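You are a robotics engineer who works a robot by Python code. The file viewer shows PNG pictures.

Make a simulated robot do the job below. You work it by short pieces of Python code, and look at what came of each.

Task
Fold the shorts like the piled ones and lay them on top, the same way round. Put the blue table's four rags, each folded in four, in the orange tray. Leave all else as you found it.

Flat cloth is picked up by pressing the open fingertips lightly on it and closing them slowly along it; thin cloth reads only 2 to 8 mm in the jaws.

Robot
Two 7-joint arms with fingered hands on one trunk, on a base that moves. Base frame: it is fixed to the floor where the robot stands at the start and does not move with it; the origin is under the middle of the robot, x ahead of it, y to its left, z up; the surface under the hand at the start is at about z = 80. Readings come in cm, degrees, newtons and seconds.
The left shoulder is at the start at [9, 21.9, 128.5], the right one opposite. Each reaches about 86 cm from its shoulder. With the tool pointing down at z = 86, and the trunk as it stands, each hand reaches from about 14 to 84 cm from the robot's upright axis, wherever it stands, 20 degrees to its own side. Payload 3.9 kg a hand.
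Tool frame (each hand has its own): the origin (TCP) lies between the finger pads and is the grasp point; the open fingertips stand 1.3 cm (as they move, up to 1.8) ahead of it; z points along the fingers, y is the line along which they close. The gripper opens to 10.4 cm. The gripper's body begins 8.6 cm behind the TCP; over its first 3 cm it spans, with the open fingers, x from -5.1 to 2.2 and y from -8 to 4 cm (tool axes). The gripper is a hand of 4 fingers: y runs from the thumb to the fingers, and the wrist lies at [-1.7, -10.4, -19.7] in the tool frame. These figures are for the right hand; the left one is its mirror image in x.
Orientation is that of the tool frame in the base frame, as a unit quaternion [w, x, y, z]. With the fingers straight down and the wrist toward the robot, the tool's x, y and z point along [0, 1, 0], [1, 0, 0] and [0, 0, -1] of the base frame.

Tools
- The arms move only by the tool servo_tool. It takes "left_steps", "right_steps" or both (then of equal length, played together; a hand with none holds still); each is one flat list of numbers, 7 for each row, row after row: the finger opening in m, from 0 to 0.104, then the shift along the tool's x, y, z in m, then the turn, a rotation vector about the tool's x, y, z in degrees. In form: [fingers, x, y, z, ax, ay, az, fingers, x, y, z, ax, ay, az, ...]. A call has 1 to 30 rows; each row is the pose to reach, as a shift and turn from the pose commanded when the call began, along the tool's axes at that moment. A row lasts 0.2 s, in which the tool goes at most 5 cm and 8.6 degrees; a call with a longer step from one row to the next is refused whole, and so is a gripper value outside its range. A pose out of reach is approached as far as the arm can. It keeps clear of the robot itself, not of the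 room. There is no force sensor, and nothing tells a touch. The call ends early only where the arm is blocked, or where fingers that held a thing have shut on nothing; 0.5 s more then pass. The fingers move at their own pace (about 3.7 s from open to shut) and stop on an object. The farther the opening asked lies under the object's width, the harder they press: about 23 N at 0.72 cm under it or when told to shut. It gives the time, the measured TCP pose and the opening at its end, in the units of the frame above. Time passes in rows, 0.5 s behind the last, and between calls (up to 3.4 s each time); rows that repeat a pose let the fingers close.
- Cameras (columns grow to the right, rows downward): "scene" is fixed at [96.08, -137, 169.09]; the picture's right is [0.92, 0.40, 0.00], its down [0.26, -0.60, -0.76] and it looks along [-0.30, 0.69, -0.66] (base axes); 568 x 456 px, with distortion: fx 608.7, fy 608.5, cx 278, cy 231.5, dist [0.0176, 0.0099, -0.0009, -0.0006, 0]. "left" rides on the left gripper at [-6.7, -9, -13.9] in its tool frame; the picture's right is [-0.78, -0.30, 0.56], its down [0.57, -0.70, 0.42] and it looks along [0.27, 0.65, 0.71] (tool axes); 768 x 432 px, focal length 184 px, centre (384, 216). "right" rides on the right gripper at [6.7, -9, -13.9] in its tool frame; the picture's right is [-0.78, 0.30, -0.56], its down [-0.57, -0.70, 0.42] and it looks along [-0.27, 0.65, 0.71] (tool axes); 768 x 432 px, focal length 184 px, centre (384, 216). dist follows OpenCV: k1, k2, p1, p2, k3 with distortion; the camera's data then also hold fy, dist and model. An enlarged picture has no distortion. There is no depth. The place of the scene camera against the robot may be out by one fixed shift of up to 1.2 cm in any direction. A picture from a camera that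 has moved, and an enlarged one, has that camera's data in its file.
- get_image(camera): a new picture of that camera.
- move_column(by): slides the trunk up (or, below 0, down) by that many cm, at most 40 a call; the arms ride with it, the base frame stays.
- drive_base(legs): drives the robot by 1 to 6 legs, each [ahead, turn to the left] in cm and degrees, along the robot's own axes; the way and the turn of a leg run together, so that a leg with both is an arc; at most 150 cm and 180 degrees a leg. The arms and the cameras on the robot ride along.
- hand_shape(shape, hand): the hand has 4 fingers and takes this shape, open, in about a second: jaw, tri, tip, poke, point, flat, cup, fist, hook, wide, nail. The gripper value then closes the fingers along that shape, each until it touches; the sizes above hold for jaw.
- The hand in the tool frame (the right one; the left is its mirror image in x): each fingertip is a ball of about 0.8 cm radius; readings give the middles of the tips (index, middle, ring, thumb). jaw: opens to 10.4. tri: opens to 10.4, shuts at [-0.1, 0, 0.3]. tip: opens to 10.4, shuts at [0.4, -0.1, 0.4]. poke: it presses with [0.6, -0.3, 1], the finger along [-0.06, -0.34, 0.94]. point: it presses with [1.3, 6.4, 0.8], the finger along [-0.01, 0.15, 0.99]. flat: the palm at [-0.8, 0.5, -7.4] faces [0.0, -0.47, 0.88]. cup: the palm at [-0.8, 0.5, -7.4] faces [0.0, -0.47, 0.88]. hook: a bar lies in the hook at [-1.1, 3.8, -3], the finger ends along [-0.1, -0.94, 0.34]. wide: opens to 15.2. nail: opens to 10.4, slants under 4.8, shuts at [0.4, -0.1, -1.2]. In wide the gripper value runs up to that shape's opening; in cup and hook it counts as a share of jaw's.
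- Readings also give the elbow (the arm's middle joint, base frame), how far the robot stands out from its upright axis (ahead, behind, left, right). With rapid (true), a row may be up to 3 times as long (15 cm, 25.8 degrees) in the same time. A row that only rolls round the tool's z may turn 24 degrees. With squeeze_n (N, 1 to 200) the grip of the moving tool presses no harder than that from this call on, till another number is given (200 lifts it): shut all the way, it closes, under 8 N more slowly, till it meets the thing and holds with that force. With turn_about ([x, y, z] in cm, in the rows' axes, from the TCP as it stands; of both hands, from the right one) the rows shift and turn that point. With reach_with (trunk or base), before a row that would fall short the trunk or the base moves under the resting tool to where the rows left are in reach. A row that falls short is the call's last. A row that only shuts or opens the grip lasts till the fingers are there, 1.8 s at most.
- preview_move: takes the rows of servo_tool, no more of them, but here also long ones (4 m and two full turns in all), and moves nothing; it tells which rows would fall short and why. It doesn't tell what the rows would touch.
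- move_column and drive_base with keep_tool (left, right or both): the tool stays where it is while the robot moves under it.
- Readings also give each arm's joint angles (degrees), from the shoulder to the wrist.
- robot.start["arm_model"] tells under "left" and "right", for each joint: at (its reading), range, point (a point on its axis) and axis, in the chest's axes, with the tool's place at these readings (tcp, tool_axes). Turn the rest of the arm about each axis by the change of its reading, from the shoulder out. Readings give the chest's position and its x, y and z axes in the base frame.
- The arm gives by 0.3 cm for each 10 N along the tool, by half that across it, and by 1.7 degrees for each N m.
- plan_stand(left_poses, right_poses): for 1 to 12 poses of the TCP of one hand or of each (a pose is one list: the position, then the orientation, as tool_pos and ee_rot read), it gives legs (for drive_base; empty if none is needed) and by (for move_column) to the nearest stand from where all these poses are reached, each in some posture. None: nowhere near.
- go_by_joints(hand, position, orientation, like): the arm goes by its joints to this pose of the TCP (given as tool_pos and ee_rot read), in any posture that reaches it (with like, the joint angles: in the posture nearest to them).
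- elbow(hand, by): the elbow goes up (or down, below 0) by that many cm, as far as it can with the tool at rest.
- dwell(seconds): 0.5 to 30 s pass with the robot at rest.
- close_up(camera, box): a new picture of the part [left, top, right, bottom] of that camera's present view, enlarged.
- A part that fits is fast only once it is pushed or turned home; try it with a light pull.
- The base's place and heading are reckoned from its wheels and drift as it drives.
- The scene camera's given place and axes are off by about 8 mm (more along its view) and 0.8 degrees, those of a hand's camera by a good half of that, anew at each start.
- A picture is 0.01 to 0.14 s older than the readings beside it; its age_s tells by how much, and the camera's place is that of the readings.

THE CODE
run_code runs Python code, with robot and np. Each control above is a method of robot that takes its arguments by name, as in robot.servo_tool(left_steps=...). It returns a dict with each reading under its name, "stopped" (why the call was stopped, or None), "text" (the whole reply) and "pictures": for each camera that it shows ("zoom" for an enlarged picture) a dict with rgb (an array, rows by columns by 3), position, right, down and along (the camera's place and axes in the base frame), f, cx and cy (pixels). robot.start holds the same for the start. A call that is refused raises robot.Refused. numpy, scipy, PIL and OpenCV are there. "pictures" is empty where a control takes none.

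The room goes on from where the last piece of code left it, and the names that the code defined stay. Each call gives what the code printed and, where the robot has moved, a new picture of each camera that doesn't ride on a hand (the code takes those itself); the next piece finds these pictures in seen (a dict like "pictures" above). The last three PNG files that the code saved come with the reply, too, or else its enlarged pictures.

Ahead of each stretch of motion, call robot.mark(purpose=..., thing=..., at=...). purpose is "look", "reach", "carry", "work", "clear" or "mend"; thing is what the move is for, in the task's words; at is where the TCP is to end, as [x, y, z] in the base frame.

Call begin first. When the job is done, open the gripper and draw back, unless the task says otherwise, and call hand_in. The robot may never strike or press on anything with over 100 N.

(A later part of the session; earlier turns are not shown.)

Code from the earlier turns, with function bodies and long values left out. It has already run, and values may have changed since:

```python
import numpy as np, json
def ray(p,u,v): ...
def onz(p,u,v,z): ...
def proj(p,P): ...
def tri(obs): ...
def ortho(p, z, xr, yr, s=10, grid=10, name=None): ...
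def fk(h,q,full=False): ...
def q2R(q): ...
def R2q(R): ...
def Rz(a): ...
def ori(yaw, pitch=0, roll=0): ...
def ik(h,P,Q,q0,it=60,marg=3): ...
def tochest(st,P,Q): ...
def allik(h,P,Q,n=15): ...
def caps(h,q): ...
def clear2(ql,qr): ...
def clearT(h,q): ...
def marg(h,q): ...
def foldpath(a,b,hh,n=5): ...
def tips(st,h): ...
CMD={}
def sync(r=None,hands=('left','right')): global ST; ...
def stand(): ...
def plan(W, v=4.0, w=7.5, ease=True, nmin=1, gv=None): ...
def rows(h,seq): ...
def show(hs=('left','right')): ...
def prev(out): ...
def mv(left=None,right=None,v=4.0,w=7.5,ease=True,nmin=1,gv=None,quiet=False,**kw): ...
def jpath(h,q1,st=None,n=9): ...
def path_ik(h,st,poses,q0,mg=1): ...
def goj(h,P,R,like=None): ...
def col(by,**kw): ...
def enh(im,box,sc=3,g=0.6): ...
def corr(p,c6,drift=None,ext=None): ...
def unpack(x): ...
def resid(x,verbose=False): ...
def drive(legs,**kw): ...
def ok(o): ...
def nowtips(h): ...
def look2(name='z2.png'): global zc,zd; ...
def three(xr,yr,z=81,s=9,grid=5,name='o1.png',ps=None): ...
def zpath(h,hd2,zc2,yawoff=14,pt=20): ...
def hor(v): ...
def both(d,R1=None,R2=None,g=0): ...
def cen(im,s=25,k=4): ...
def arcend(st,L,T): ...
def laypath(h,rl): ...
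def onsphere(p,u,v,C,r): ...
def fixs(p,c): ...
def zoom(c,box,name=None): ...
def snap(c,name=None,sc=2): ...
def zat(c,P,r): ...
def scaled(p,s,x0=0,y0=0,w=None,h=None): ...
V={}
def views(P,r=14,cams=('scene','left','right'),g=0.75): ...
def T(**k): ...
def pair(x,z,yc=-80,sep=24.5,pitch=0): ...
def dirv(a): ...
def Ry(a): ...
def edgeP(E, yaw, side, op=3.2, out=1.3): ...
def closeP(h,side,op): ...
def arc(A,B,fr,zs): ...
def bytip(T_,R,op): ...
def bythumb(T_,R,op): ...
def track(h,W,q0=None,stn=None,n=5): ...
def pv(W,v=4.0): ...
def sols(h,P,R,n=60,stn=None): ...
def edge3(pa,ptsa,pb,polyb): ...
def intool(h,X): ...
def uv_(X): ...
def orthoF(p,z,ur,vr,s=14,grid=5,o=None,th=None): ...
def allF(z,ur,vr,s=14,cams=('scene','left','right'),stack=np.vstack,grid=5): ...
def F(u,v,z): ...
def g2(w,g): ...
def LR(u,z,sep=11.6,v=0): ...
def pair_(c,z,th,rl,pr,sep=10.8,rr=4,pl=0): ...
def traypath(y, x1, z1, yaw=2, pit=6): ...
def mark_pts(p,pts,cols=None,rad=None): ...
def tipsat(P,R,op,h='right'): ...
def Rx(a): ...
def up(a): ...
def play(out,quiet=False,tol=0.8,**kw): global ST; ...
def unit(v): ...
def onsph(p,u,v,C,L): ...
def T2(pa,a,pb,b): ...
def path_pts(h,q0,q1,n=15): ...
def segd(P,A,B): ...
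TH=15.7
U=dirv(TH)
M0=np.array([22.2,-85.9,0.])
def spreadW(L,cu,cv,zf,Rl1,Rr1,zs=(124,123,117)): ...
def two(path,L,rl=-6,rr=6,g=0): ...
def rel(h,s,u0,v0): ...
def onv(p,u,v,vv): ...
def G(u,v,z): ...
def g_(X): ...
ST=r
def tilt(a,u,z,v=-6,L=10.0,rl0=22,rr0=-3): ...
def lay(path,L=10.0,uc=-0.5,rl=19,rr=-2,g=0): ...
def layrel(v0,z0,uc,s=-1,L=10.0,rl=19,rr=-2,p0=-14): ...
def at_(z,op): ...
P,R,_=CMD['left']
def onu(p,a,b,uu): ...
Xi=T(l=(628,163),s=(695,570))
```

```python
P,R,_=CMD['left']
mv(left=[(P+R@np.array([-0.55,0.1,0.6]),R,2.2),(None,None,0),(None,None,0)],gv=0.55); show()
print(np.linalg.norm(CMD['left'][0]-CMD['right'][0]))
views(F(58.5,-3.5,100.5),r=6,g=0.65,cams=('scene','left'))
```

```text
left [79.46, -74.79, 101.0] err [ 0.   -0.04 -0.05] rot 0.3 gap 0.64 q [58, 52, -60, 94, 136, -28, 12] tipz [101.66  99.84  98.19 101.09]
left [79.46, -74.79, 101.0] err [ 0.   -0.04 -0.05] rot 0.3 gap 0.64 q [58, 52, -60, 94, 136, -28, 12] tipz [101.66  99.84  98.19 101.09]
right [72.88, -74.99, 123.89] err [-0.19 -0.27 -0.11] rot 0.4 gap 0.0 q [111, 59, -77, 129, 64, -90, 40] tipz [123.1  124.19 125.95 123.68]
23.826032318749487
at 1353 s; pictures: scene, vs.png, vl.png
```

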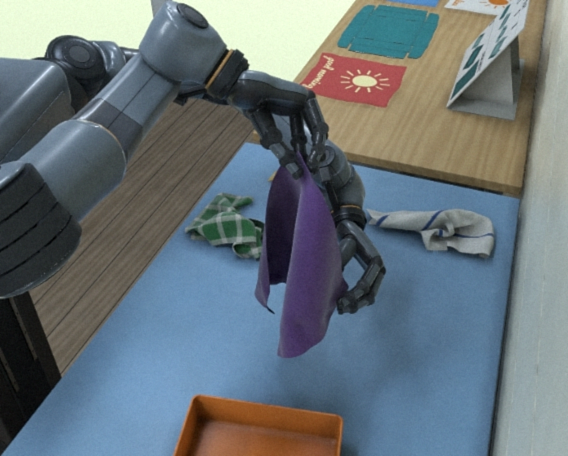

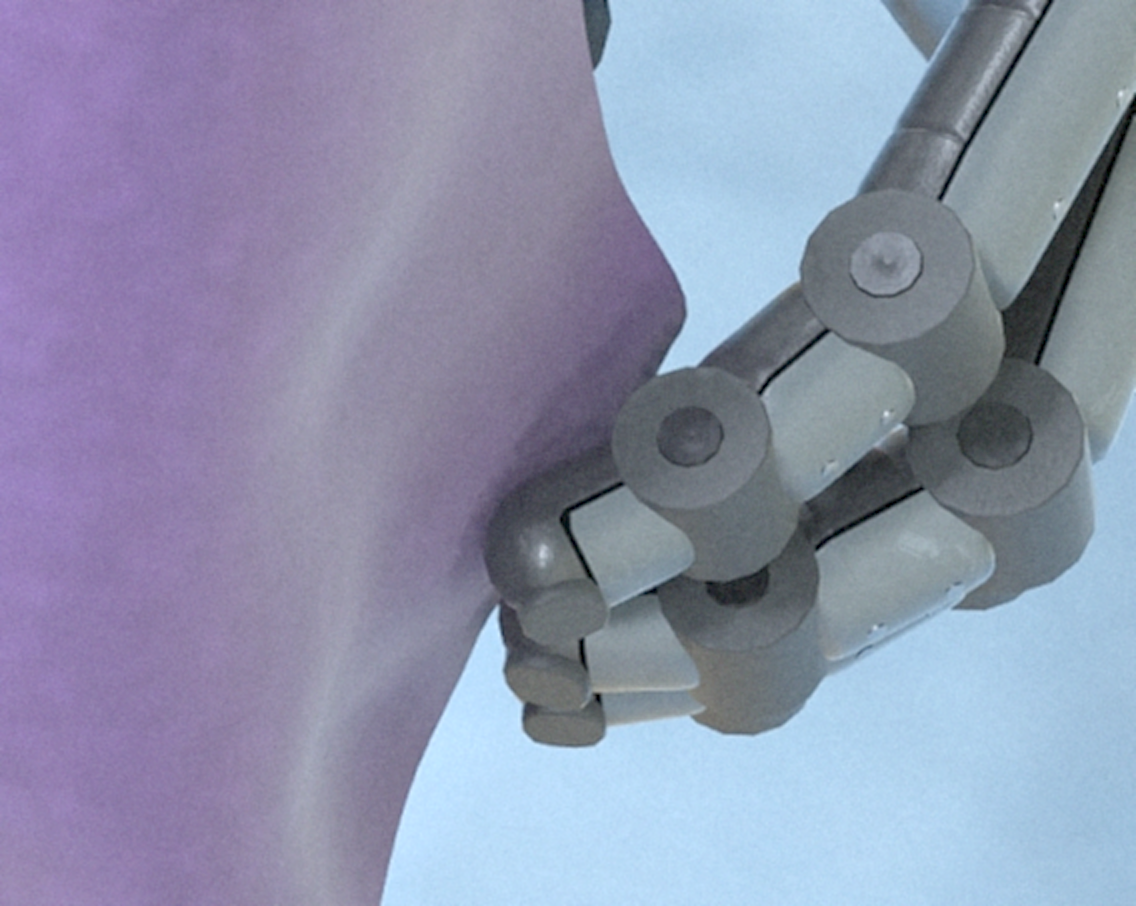

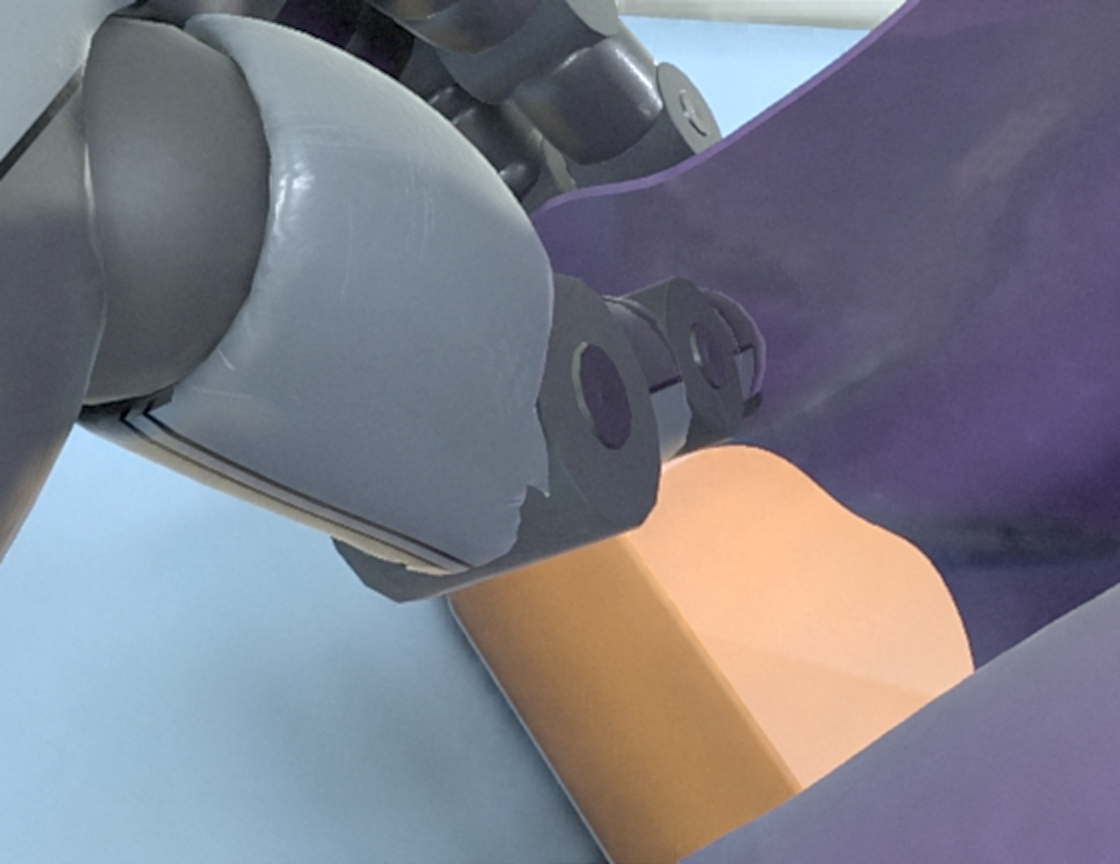

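```python
WR=[(F(56,-3,124),ori(TH+52,4,-33),0),(F(60,-3,123),ori(TH+64,8,-22),0),(F(64,-3.2,118),ori(TH+76,12,-10),0),(F(66.5,-3.2,113.5),ori(TH+85,15,-4),0)]
WL=[(F(60.5,10.6,105),ori(TH-20,0,-52),0),(F(62,16.7,109.7),ori(TH-13,0,-35),0),(F(64.7,19.8,111.8),ori(TH-6,0,-18),0),(F(66.5,21.2,113.5),ori(TH,0,-6),0)]
def two2(path,L,cv):
    # left: front grip (pitch pl, yaw yl); right: side grip (roll rr, pitch pr)
    return [(F(u,cv+L/2,z),ori(TH+yl,pl,-6),0) for u,z,pl,yl,rr,pr in path],[(F(u,cv-L/2,z),ori(TH+88,pr,rr),0) for u,z,pl,yl,rr,pr in path]
leg1=[(64,111,0,0,-6,15),(57.5,106.4,0,0,-10,15),(50.5,100.4,-3,-4,-14,15),(43,93,-10,-10,-14,15)]
leg2=[(48,93,-12,-6,-8,15),(54.5,90,-15,0,-2,14),(59,86,-18,0,0,12),(61,82.7,-20,0,0,10)]
a,b=two2(leg1+leg2,24.6,9)
track('left',WL+a); track('right',WR+b)
```

```text
left [ 78. -59. 105.] [ 42  62 -34 102 107 -49  28] 0.0
left [ 77. -53. 110.] [ 45  69 -30 107  91 -58  39] 0.0
left [ 79. -49. 112.] [ 57  70 -40 106  78 -66  47] 0.0
left [ 80. -47. 114.] [ 71  70 -53 103  70 -72  52] 0.0
left [ 78. -48. 111.] [ 70  76 -58 111  70 -67  57] 0.0
left [ 72. -50. 106.] [ 62  86 -59 127  65 -62  66] 0.0
left [ 65. -52. 100.] [ 48  94 -56 138  59 -55  68] 0.0
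left [ 58. -54.  93.] [ -1  49 -13 141  40 -88  37] 0.0
left [ 63. -52.  93.] [ 15  64 -25 132  50 -79  50] 0.0
left [ 69. -51.  90.] [ 32  64 -42 117  53 -73  56] 0.0
left [ 73. -49.  86.] [ 43  59 -54 101  58 -68  52] 0.0
left [ 75. -49.  83.] [ 47  55 -60  91  61 -64  49] 0.0
right [ 77. -74. 124.] [105  67 -74 124  69 -68  28] 0.0
right [ 81. -73. 123.] [ 94  67 -65 113  85 -56   6] 0.0
right [ 85. -72. 118.] [ 80  57 -52  94 105 -59 -24] 0.0
right [ 87. -71. 114.] [ 73  42 -39  75 107 -73 -43] 0.0
right [ 85. -72. 111.] [ 65  43 -35  85 102 -73 -43] 0.0
right [ 78. -74. 106.] [ 50  50 -33 108  95 -64 -36] 0.0
right [ 72. -75. 100.] [ 35  57 -34 127  83 -54 -31] 0.0
right [ 64. -77.  93.] [ 17  57 -37 137  68 -48 -30] 0.0
right [ 69. -76.  93.] [ 26  51 -35 124  81 -55 -37] 0.0
right [ 76. -74.  90.] [ 36  43 -38 102  90 -62 -46] 0.0
right [ 80. -73.  86.] [ 43  35 -40  84  91 -65 -55] 0.0
right [ 82. -73.  83.] [ 45  30 -41  73  90 -65 -60] 0.0
at 1353 s; pictures: none, as the robot has not moved
```

```python
robot.mark(purpose='work',thing='purple rag: spread it by two corners',at=WR[-1][0].tolist())
mv(left=WL,right=WR,v=3.5); show()
views(F(66,9,100),r=22,g=0.65)
```

```text
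left [80.56, -47.53, 113.51] err [ 0.08 -0.03  0.01] rot 0.2 gap 0.48 q [90, 76, -78, 104, 79, -61, 56] tipz [113.16 113.1  113.2  113.37]
right [86.93, -71.11, 113.4] err [-0.15 -0.12 -0.1 ] rot 0.4 gap 0.0 q [82, 50, -56, 75, 122, -64, -48] tipz [112.99 113.04 113.64 112.77]
left [80.56, -47.53, 113.51] err [ 0.08 -0.03  0.01] rot 0.2 gap 0.48 q [90, 76, -78, 104, 79, -61, 56] tipz [113.16 113.1  113.2  113.37]
right [86.93, -71.11, 113.4] err [-0.15 -0.12 -0.1 ] rot 0.4 gap 0.0 q [82, 50, -56, 75, 122, -64, -48] tipz [112.99 113.04 113.64 112.77]
at 1358 s; pictures: scene, vs.png, vl.png, vr.png
```

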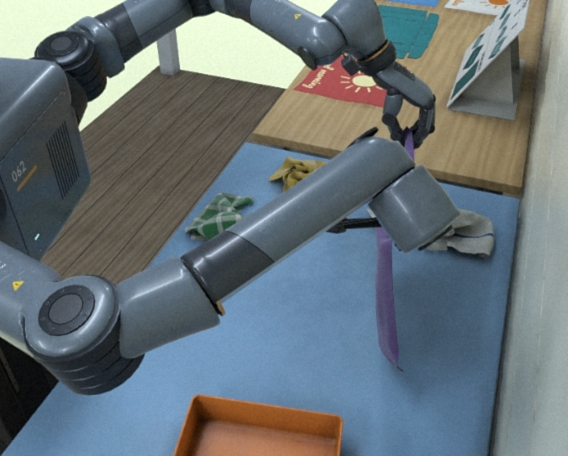

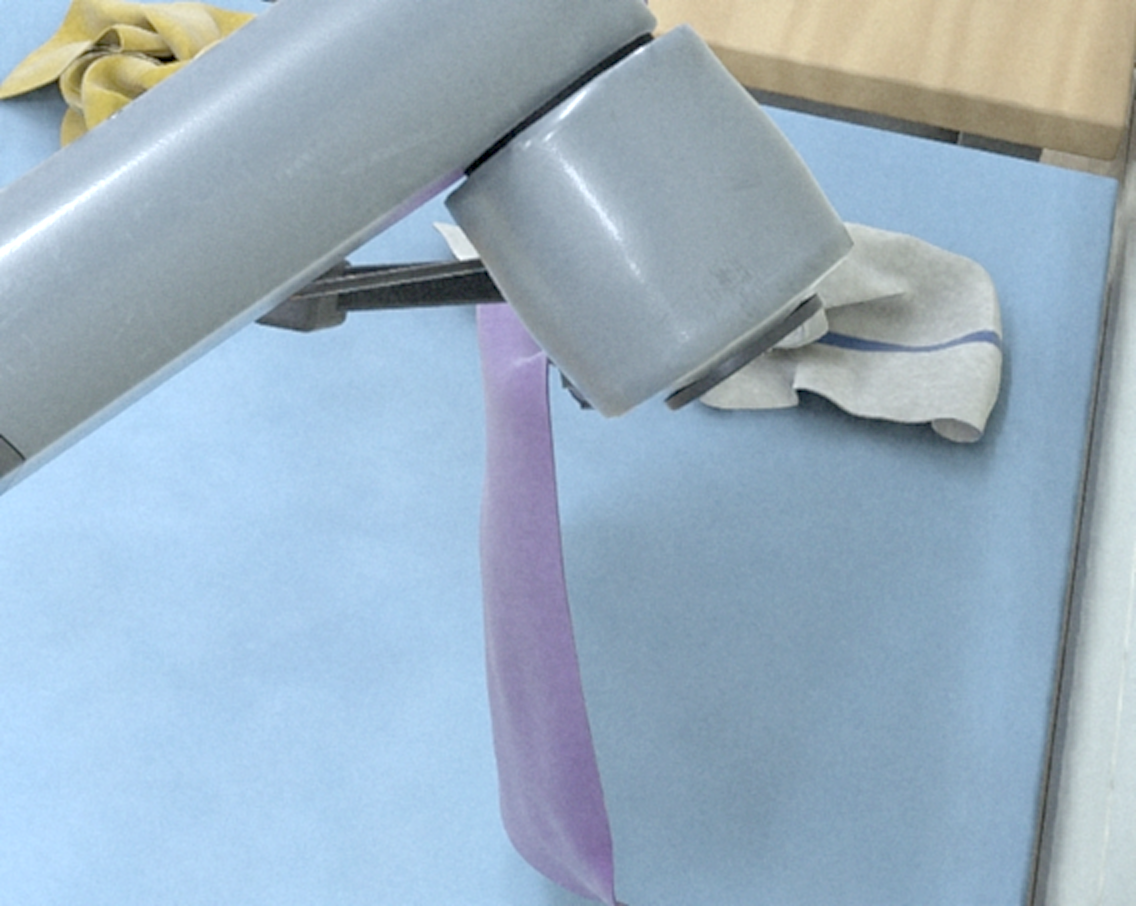

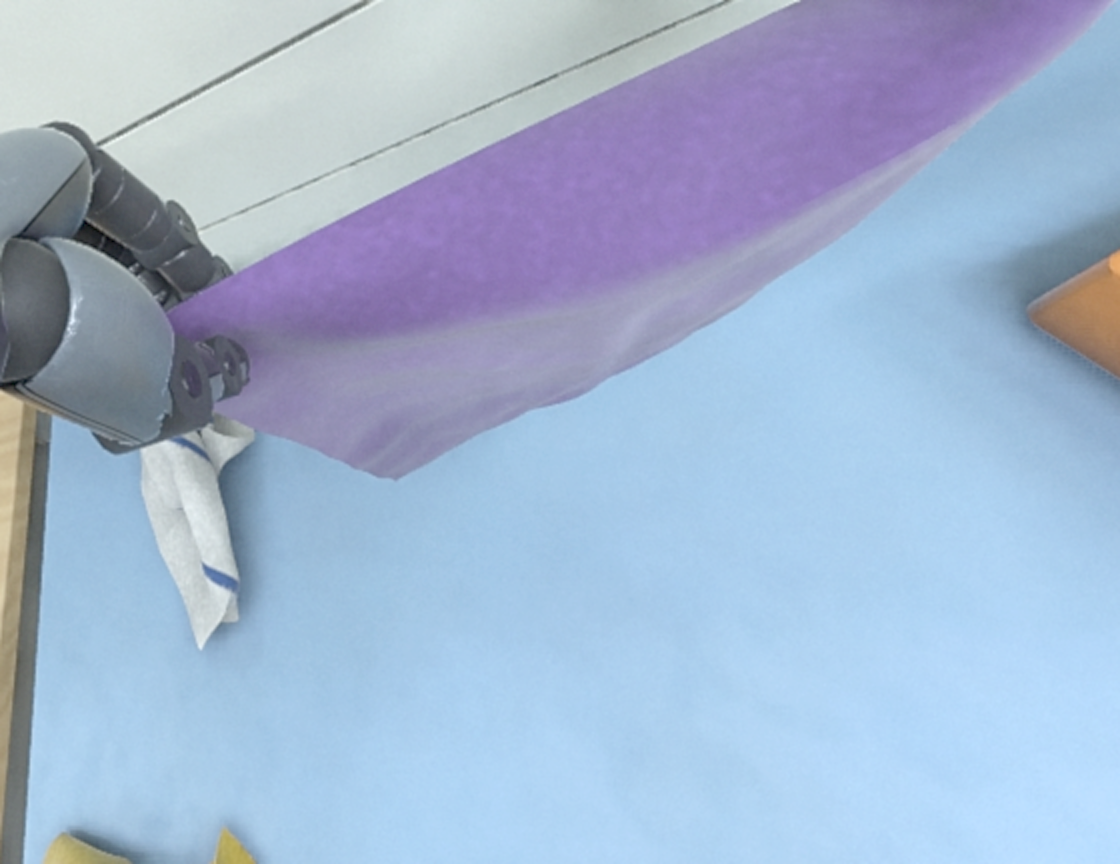

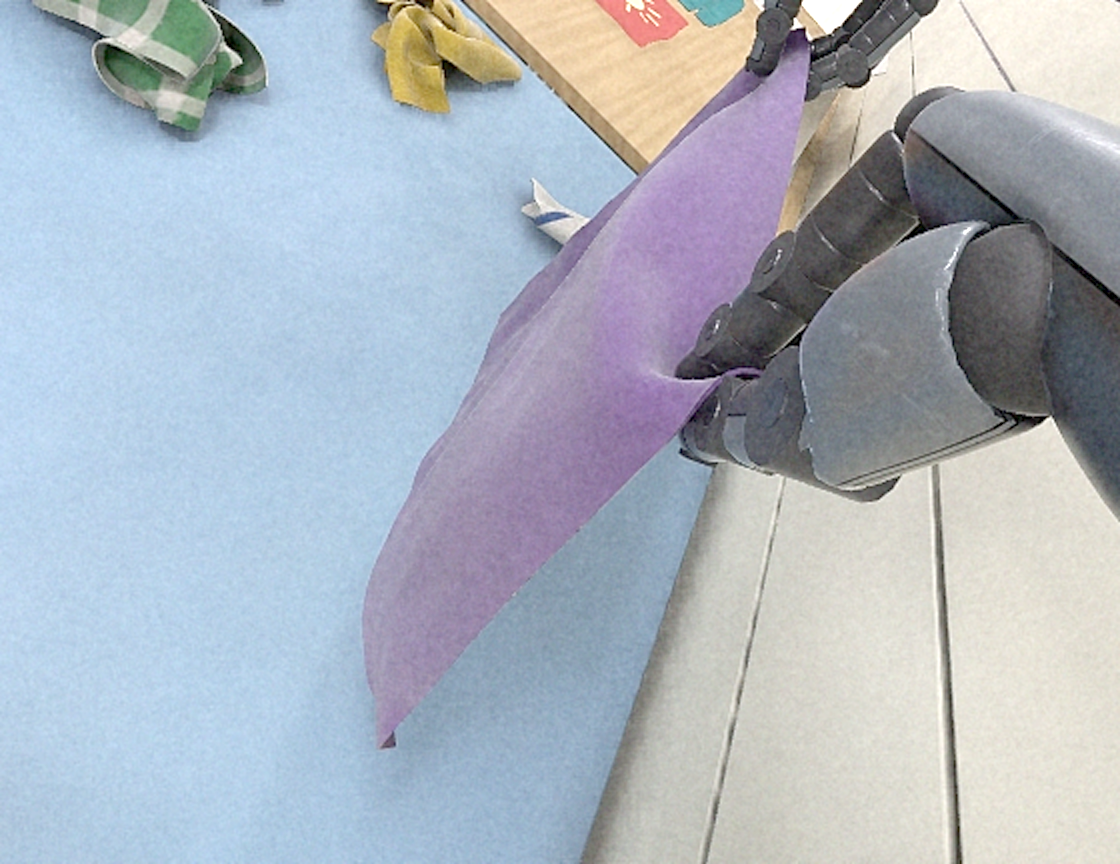

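```python
print('B',uv_(T(l=(397,479),r=(500,316))))
print('A',uv_(T(s=(613,902),r=(381,746))))
print('Ctop',uv_(T(l=(168,314),r=(805,30))))
views(F(67,-5,84),r=7,g=0.65,cams=('scene','left','right'))
```

```text
[ 80.2 -47.7  85.9] [0.36 0.36]
B [66.1 21.  85.9]
[ 90.7 -73.5  89.9] [0.62 0.62]
A [69.2 -6.6 89.9]
[ 80.8 -47.5 116.6] [0.11 0.11]
Ctop [ 66.8  21.1 116.6]
at 1359 s; pictures: vs.png, vl.png, vr.png
```

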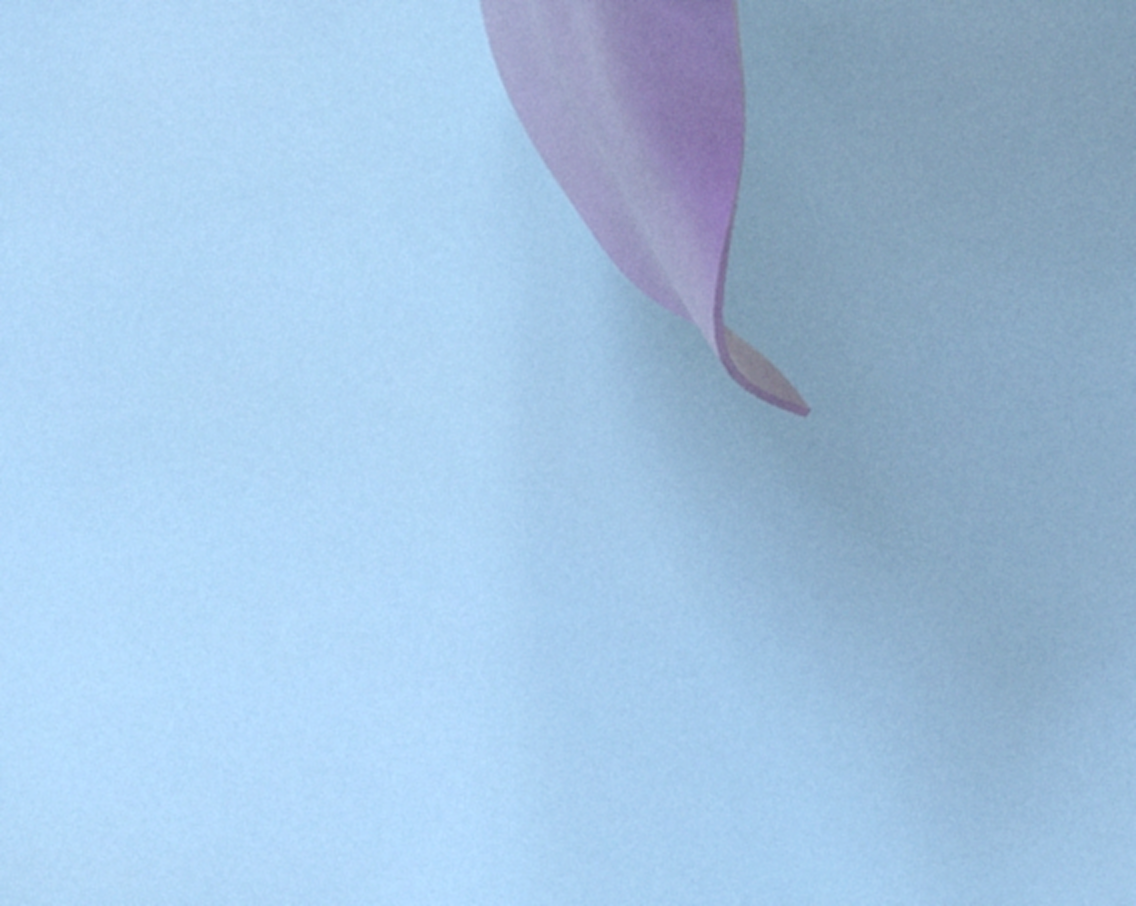

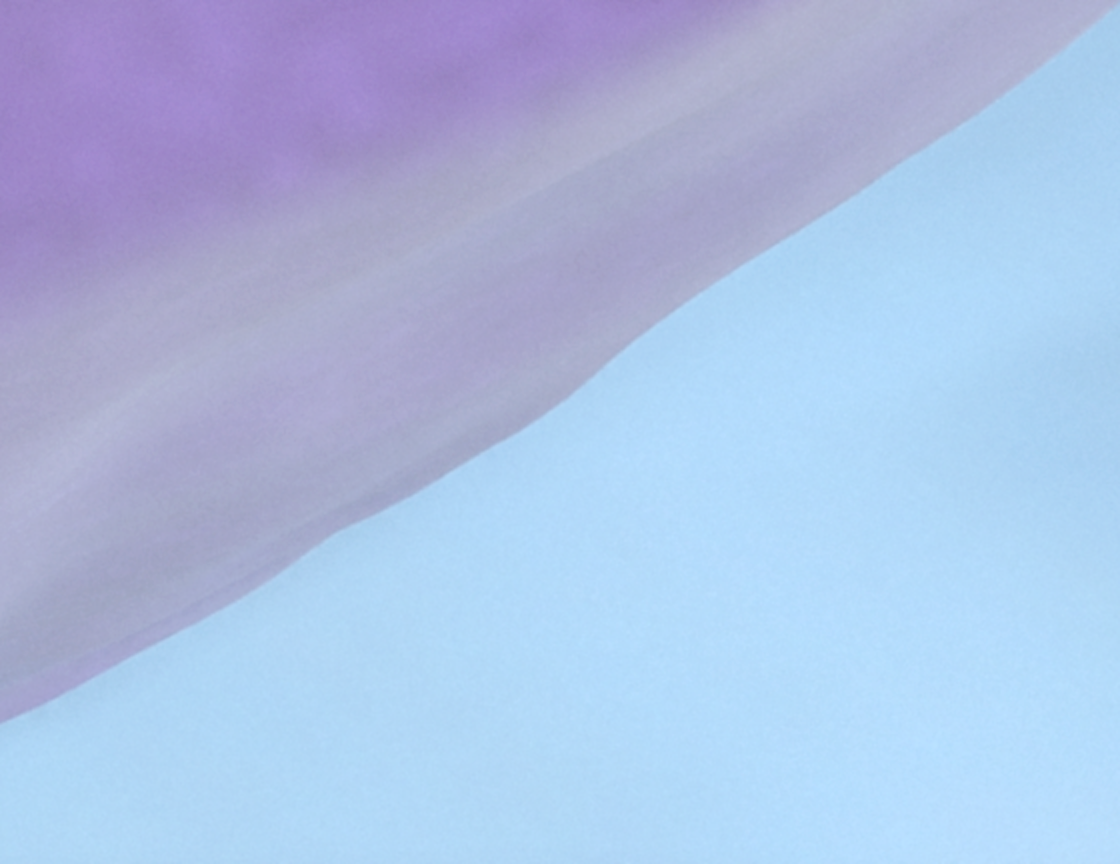

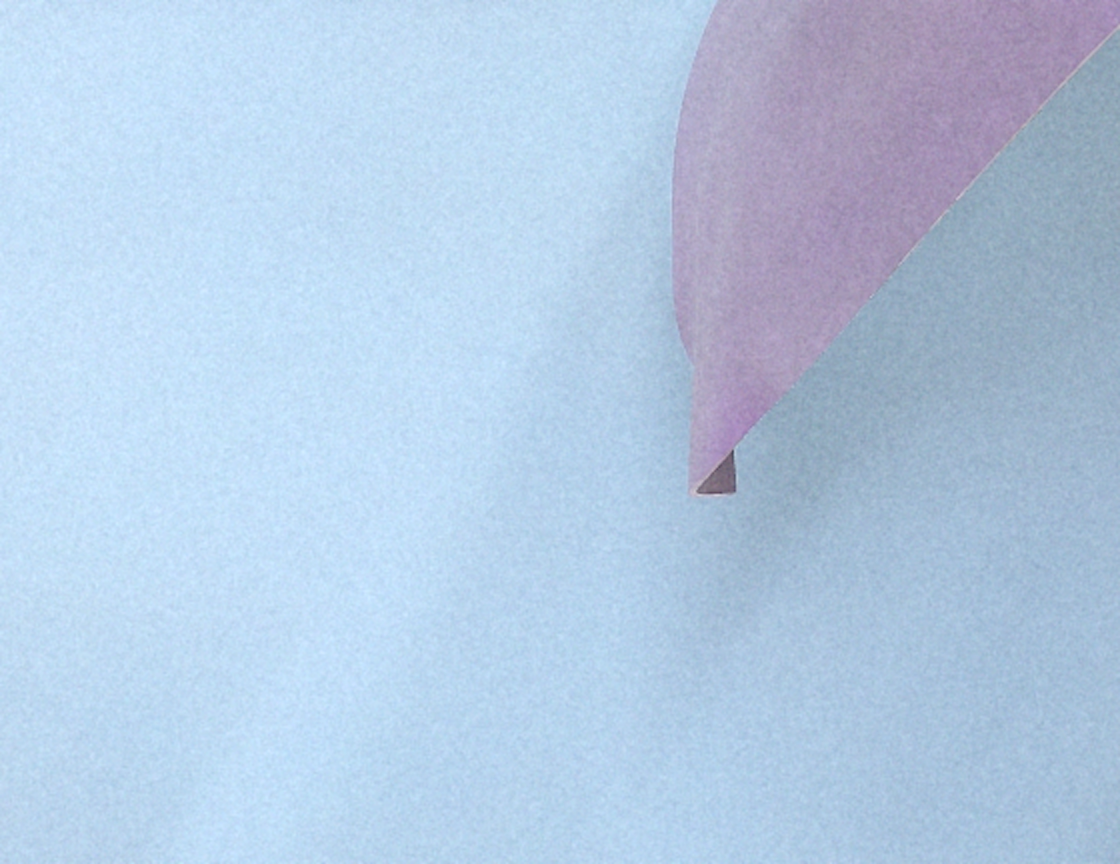

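```python
print('A',uv_(T(s=(806,412),r=(735,492))))
leg1=[(64.3,109.3,0,0,-6,15),(57.8,104.8,-3,-2,-10,15),(50.8,98.8,-9,-7,-14,15),(44,92.3,-17,-14,-14,15)]
a,b=two2(leg1,24.5,9); b=[(p+up(0.7),R,g) for p,R,g in b]
track('left',a)
robot.mark(purpose='work',thing='purple rag: lay its lower half on the table',at=b[-1][0].tolist())
mv(left=a,right=b,v=3.0); show()
allF(80.4,(40,72),(-12,30),s=16)
```

```text
[ 91.  -73.3  87.1] [0.19 0.19]
A [69.6 -6.5 87.1]
left [ 78. -48. 109.] [ 81  79 -74 111  72 -59  60] 0.0
left [ 72. -50. 105.] [ 71  86 -70 124  69 -58  63] 0.0
left [ 65. -52.  99.] [ 59  91 -67 134  67 -56  61] 0.0
left [ 59. -54.  92.] [ 47  92 -64 139  66 -55  55] 0.0
left [58.82, -53.57, 92.3] err [ 0.01 -0.03  0.  ] rot 0.3 gap 0.48 q [72, 94, -91, 139, 65, -49, 58] tipz [91.64 91.61 91.88 92.27]
right [65.19, -77.36, 92.89] err [-0.25 -0.24 -0.11] rot 0.6 gap 0.0 q [55, 77, -77, 137, 70, -20, -17] tipz [92.38 92.72 93.61 92.29]
left [58.82, -53.57, 92.3] err [ 0.01 -0.03  0.  ] rot 0.3 gap 0.48 q [72, 94, -91, 139, 65, -49, 58] tipz [91.64 91.61 91.88 92.27]
right [65.19, -77.36, 92.89] err [-0.25 -0.24 -0.11] rot 0.6 gap 0.0 q [55, 77, -77, 137, 70, -20, -17] tipz [92.38 92.72 93.61 92.29]
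at 1362 s; pictures: scene, o1.png
```

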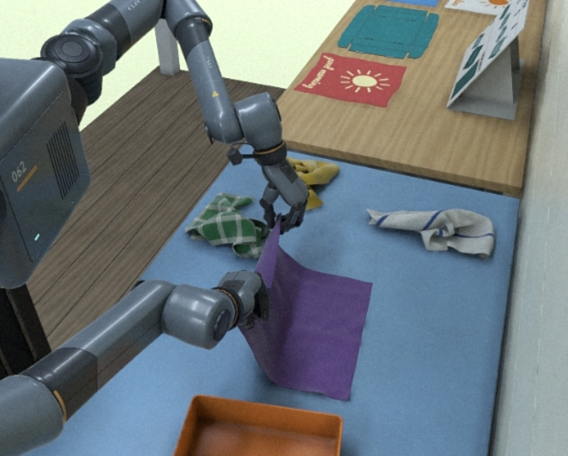

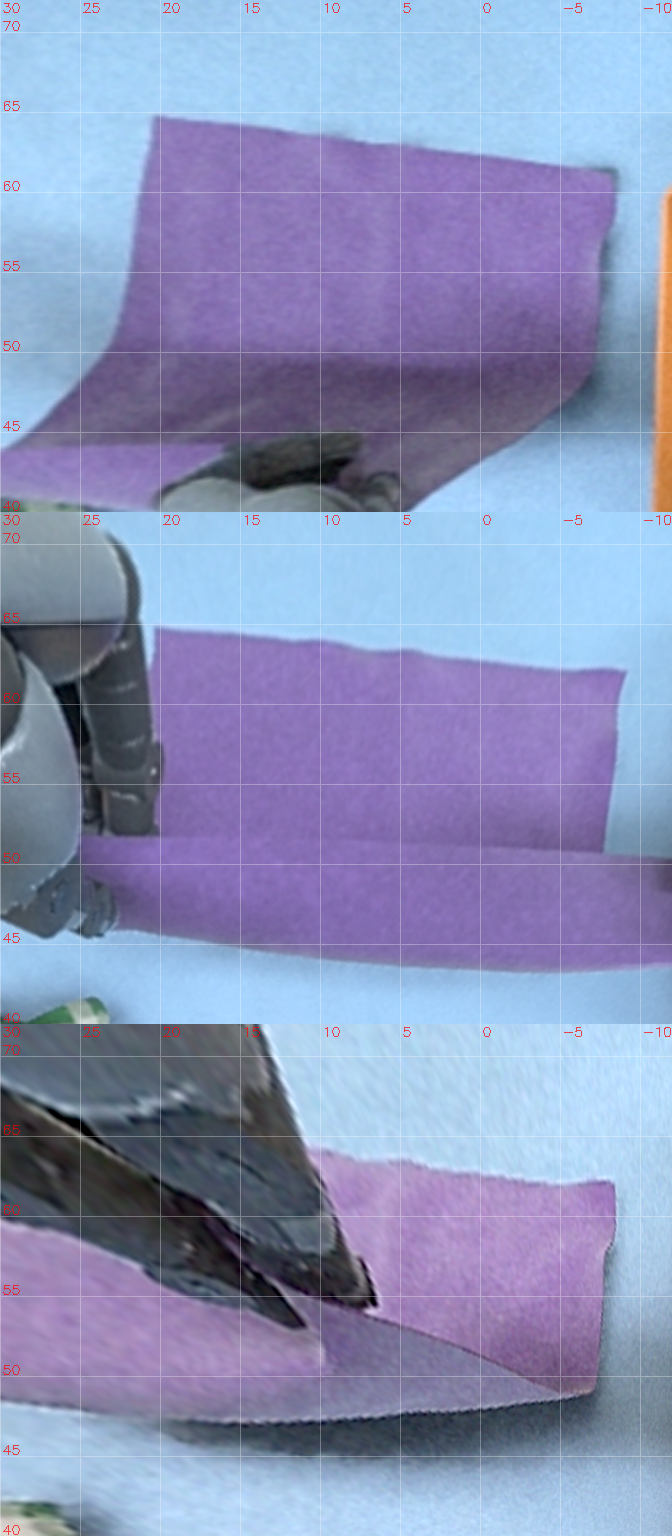

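```python
a=[(F(48.5,20.5,92.3),ori(TH-11,-16,-6),0),(F(55,19.7,89.6),ori(TH-8,-17,-6),0),(F(59.3,19.1,85.9),ori(TH-6,-19,-6),0),(F(61.8,18.8,82.7),ori(TH-6,-20,-6),0)]
b=[(F(47.0,-3.8,92.8),ori(TH+86,15,-8),0),(F(53.3,-4.6,89.9),ori(TH+84,14,-2),0),(F(57.5,-5.2,86),ori(TH+82,12,2),0),(F(60.0,-5.45,82.7),ori(TH+82,12,4),0)]
robot.mark(purpose='work',thing='purple rag: first fold',at=b[-1][0].tolist())
mv(left=a,right=b,v=2.5); show()
allF(80.6,(42,70),(-13,27),s=18)
```

```text
left [76.64, -51.13, 82.7] err [ 0.03 -0.05  0.  ] rot 0.3 gap 0.48 q [70, 57, -91, 90, 76, -48, 51] tipz [82.   81.96 82.24 82.69]
right [81.16, -75.06, 82.6] err [-0.28 -0.15 -0.1 ] rot 0.4 gap 0.0 q [58, 44, -67, 76, 119, -48, -62] tipz [82.26 82.04 82.44 82.01]
left [76.64, -51.13, 82.7] err [ 0.03 -0.05  0.  ] rot 0.3 gap 0.48 q [70, 57, -91, 90, 76, -48, 51] tipz [82.   81.96 82.24 82.69]
right [81.16, -75.06, 82.6] err [-0.28 -0.15 -0.1 ] rot 0.4 gap 0.0 q [58, 44, -67, 76, 119, -48, -62] tipz [82.26 82.04 82.44 82.01]
at 1365 s; pictures: scene, o1.png
```

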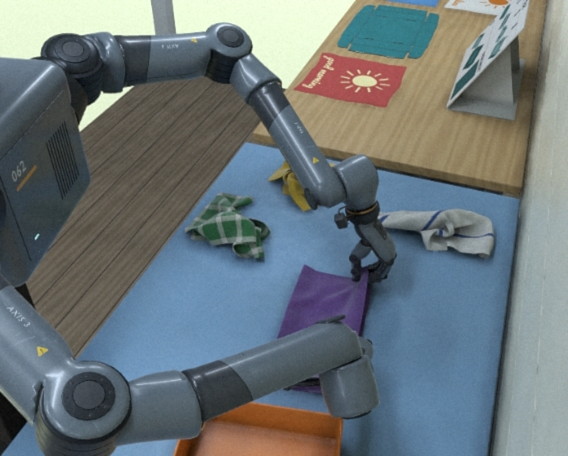

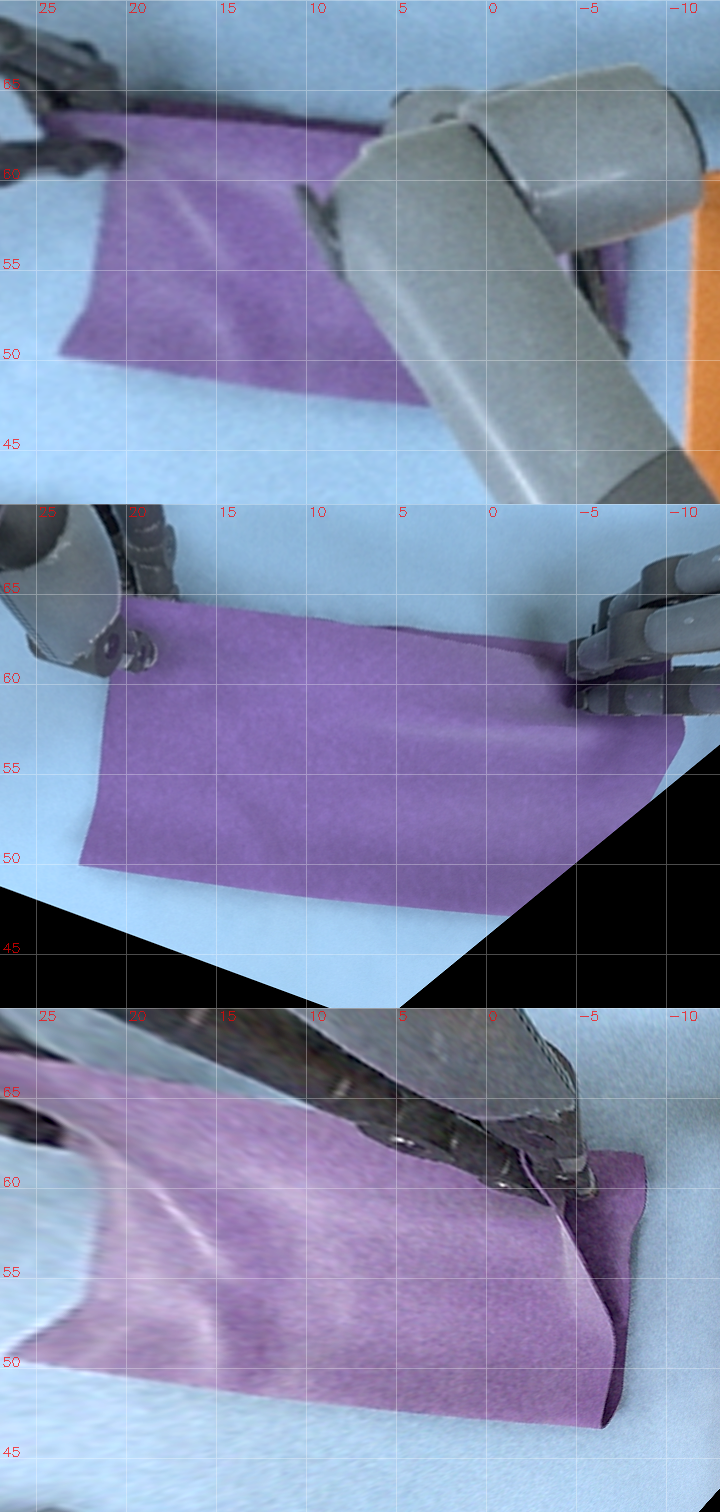

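```python
eu=dirv(TH-6.3); ev=dirv(TH+83.7)
Pl,Rl,_=CMD['left']; Pr,Rr,_=CMD['right']
WL=[(Pl+0.3*eu+up(-0.1),Rl,1.8),(Pl+2.6*eu+0.3*ev+up(-0.2),Rl,2.4),(Pl+5.0*eu+0.6*ev+up(0.2),Rl,2.4)]
WR=[(Pr-0.7*ev,Rr,1.8),(Pr-2.6*ev+0.2*eu+up(-0.1),ori(TH+82,7,4),2.4),(Pr-4.6*ev+0.4*eu+up(0.3),ori(TH+82,2,4),2.4)]
WL2=[(F(64,19,89),ori(TH-25,-12,-4),4.5),(F(56,13,92),ori(TH-62,-3,0),6.4),(F(49.6,7.0,88),ori(TH-96,3,1),6.4)]
WR2=[(F(60.5,-7,88),ori(TH+83,2,3),4.5),(F(61,0,90),ori(TH+84,3,2),6.4),(F(61,6.6,88),ori(TH+84,3,1),6.4)]
track('left',WL+WL2); track('right',WR+WR2)
robot.mark(purpose='clear',thing='purple rag: let go of the corners',at=WR[-1][0].tolist())
mv(left=WL,right=WR,v=1.5,quiet=True)
allF(80.6,(42,70),(-13,27),s=18)
```

```text
left [ 77. -51.  83.] [ 61  55 -78  88  70 -54  48] 0.0
left [ 79. -50.  82.] [ 59  50 -72  80  70 -57  42] 0.0
left [ 81. -50.  83.] [ 60  45 -69  72  71 -59  37] 0.0
left [ 79. -50.  89.] [ 57  57 -64  92  72 -57  23] 0.0
left [ 73. -58.  92.] [ 52  65 -58 111  82 -52  -9] 0.0
left [ 68. -66.  88.] [ 46  56 -55 110  97 -59 -47] 0.0
right [ 82. -76.  83.] [ 46  39 -48  77 101 -58 -57] 0.0
right [ 82. -77.  83.] [ 44  38 -44  78  93 -64 -53] 0.0
right [ 83. -79.  83.] [ 45  39 -45  79  90 -67 -50] 0.0
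right [ 82. -76.  88.] [ 49  39 -45  83  90 -68 -45] 0.0
right [ 81. -69.  90.] [ 55  33 -49  81  88 -66 -40] 0.0
right [ 79. -63.  88.] [ 58  24 -53  74  83 -61 -37] 0.0
at 1367 s; pictures: scene, o1.png
```

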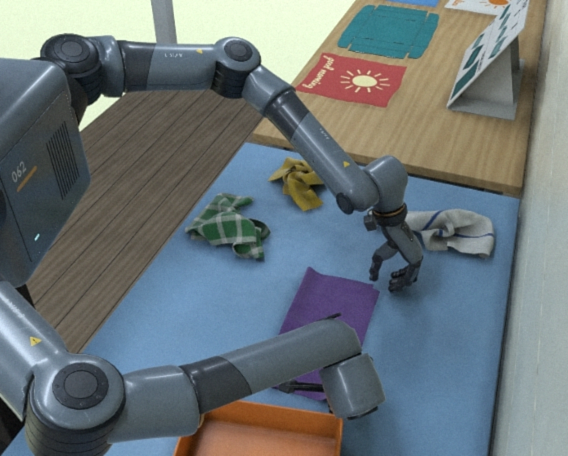

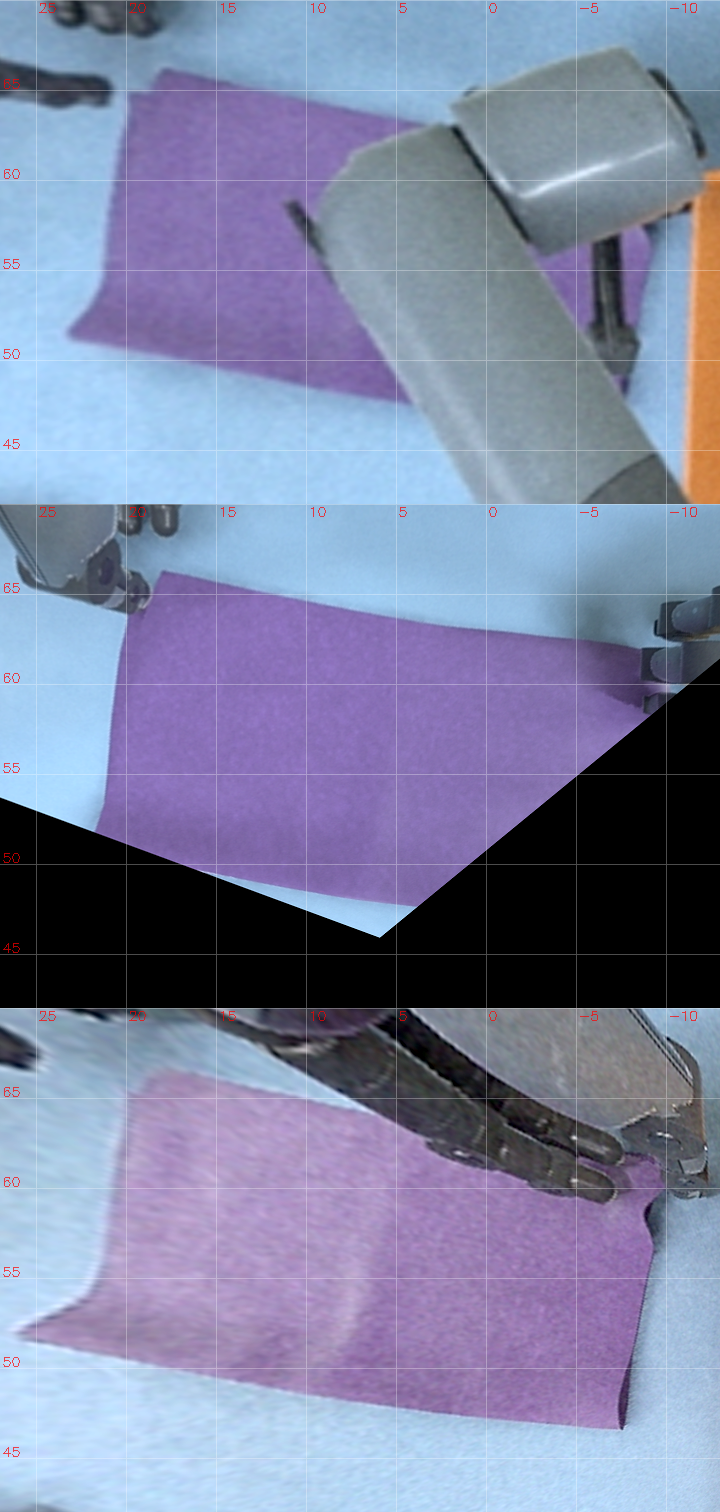

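```python
robot.mark(purpose='reach',thing='purple rag: middle of the strip',at=WR2[-1][0].tolist())
WR2[0]=(F(60.3,-9,87.5),ori(TH+83,2,3),3.5)
mv(left=WL2,right=WR2); show()
allF(80.6,(42,70),(-14,26),s=18)
```

```text
left [68.1, -65.75, 88.05] err [ 0.04 -0.01  0.05] rot 0.1 gap 6.32 q [65, 63, -76, 110, 110, -46, -51] tipz [87.83 87.81 88.26 87.5 ]
right [78.81, -63.17, 87.9] err [-0.33 -0.13 -0.1 ] rot 0.4 gap 6.36 q [73, 32, -77, 75, 106, -46, -39] tipz [87.82 87.7  88.05 87.44]
left [68.1, -65.75, 88.05] err [ 0.04 -0.01  0.05] rot 0.1 gap 6.32 q [65, 63, -76, 110, 110, -46, -51] tipz [87.83 87.81 88.26 87.5 ]
right [78.81, -63.17, 87.9] err [-0.33 -0.13 -0.1 ] rot 0.4 gap 6.36 q [73, 32, -77, 75, 106, -46, -39] tipz [87.82 87.7  88.05 87.44]
at 1370 s; pictures: scene, o1.png
```

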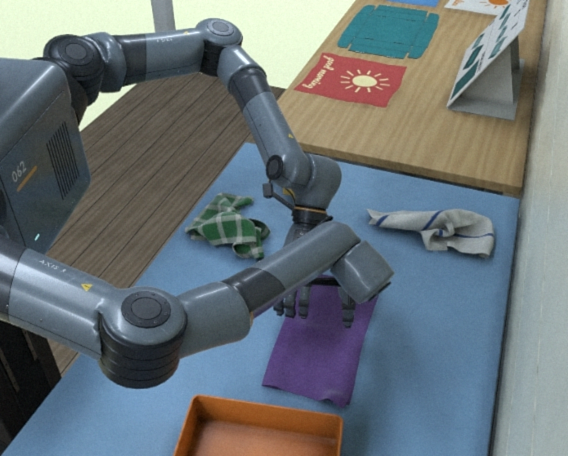

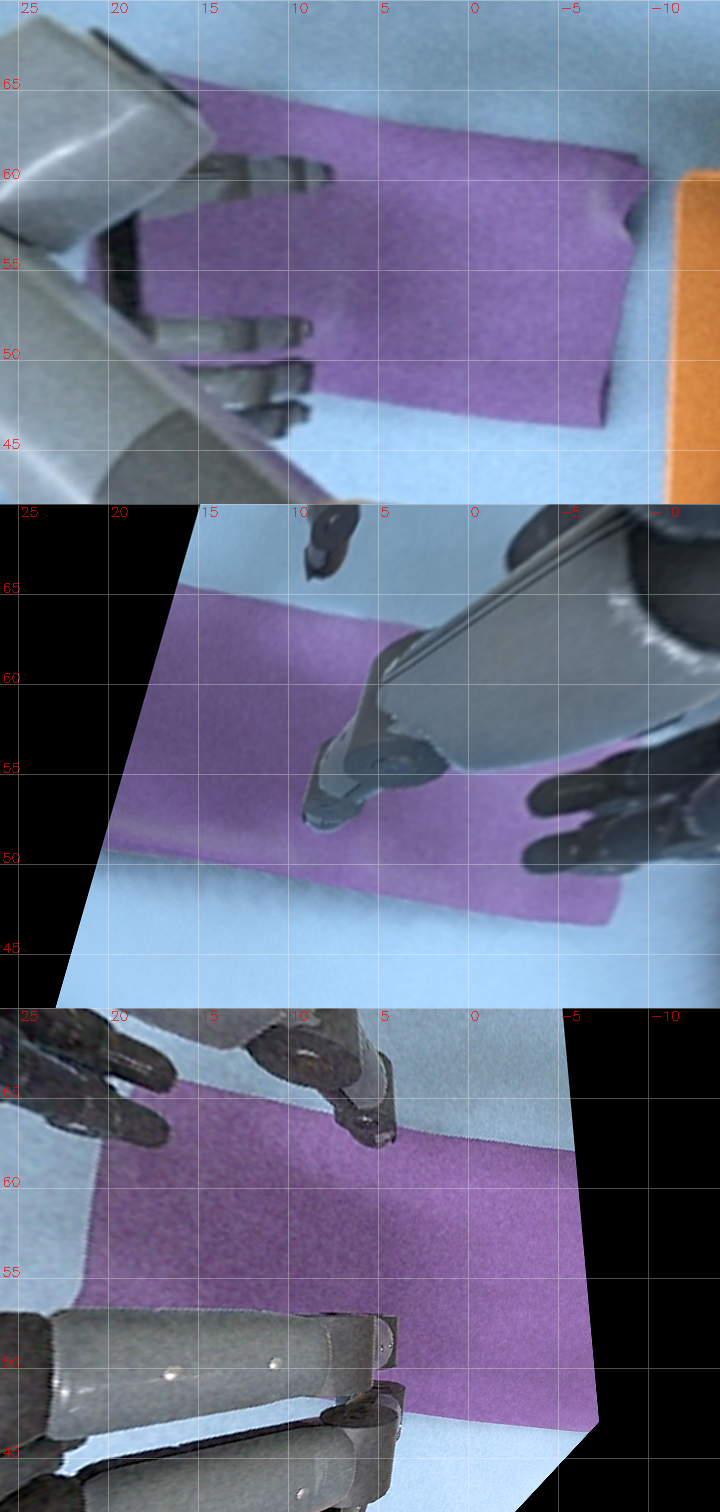

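```python
Rl=ori(TH-98,3,1); Rr=ori(TH+82,3,1)
mv(left=[(F(50.0,6.0,83.5),Rl,6.4),(F(50.0,6.0,81.2),Rl,6.4)],right=[(F(61.4,6.05,83.5),Rr,6.4),(F(61.4,6.05,81.45),Rr,6.4)],v=2.0); show()
look2()
```

```text
left [68.74, -66.67, 81.51] err [ 0.03 -0.08  0.31] rot 0.5 gap 6.32 q [61, 55, -79, 101, 108, -43, -56] tipz [81.26 81.25 81.7  80.97]
right [79.34, -63.53, 81.77] err [-0.33 -0.07  0.32] rot 0.3 gap 6.4 q [69, 27, -78, 67, 106, -42, -43] tipz [81.67 81.56 81.92 81.26]
left [68.74, -66.67, 81.51] err [ 0.03 -0.08  0.31] rot 0.5 gap 6.32 q [61, 55, -79, 101, 108, -43, -56] tipz [81.26 81.25 81.7  80.97]
right [79.34, -63.53, 81.77] err [-0.33 -0.07  0.32] rot 0.3 gap 6.4 q [69, 27, -78, 67, 106, -42, -43] tipz [81.67 81.56 81.92 81.26]
at 1372 s; pictures: scene, z2.png
```

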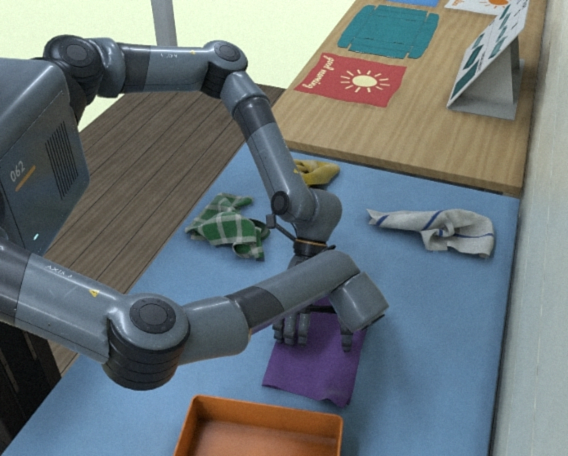

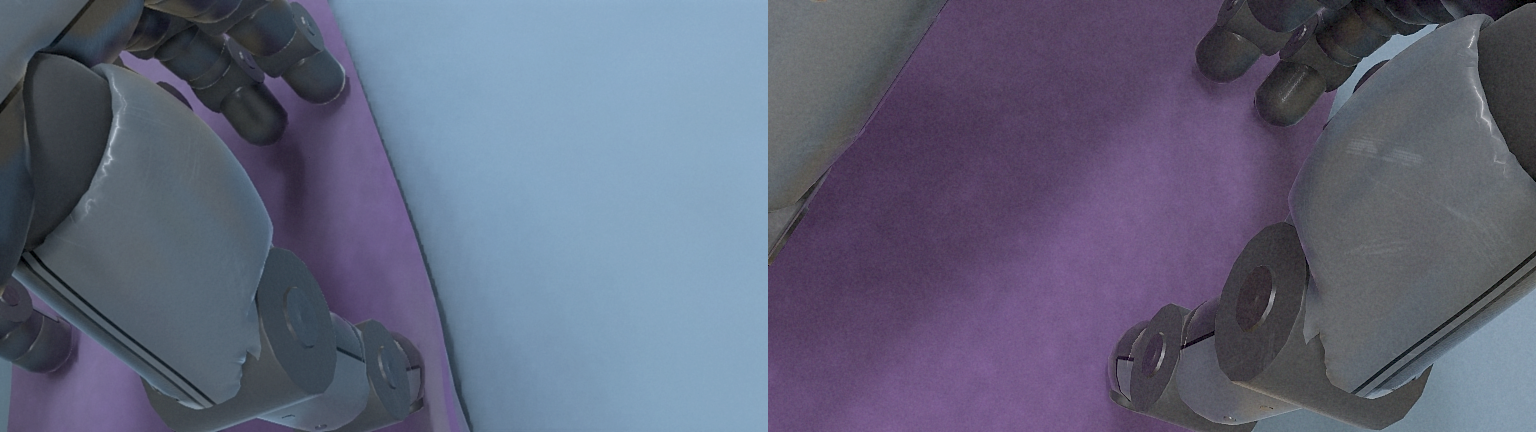

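```python
robot.mark(purpose='work',thing='purple rag: second fold',at=F(61.4,6.05,98).tolist())
mv(left=[(None,None,0),(None,None,0)],right=[(None,None,0),(None,None,0)],gv=0.35); show()
look2(); allF(80.6,(42,70),(-14,26),s=18)
```

```text
left [68.7, -66.64, 81.35] err [-0.01 -0.05  0.15] rot 0.2 gap 0.72 q [61, 55, -79, 101, 108, -43, -57] tipz [81.08 80.97 81.32 81.36]
right [79.35, -63.56, 81.67] err [-0.32 -0.1   0.22] rot 0.4 gap 0.84 q [69, 27, -78, 67, 106, -42, -43] tipz [81.43 81.3  81.59 81.71]
left [68.7, -66.64, 81.35] err [-0.01 -0.05  0.15] rot 0.2 gap 0.72 q [61, 55, -79, 101, 108, -43, -57] tipz [81.08 80.97 81.32 81.36]
right [79.35, -63.56, 81.67] err [-0.32 -0.1   0.22] rot 0.4 gap 0.84 q [69, 27, -78, 67, 106, -42, -43] tipz [81.43 81.3  81.59 81.71]
at 1380 s; pictures: scene, z2.png, o1.png
```

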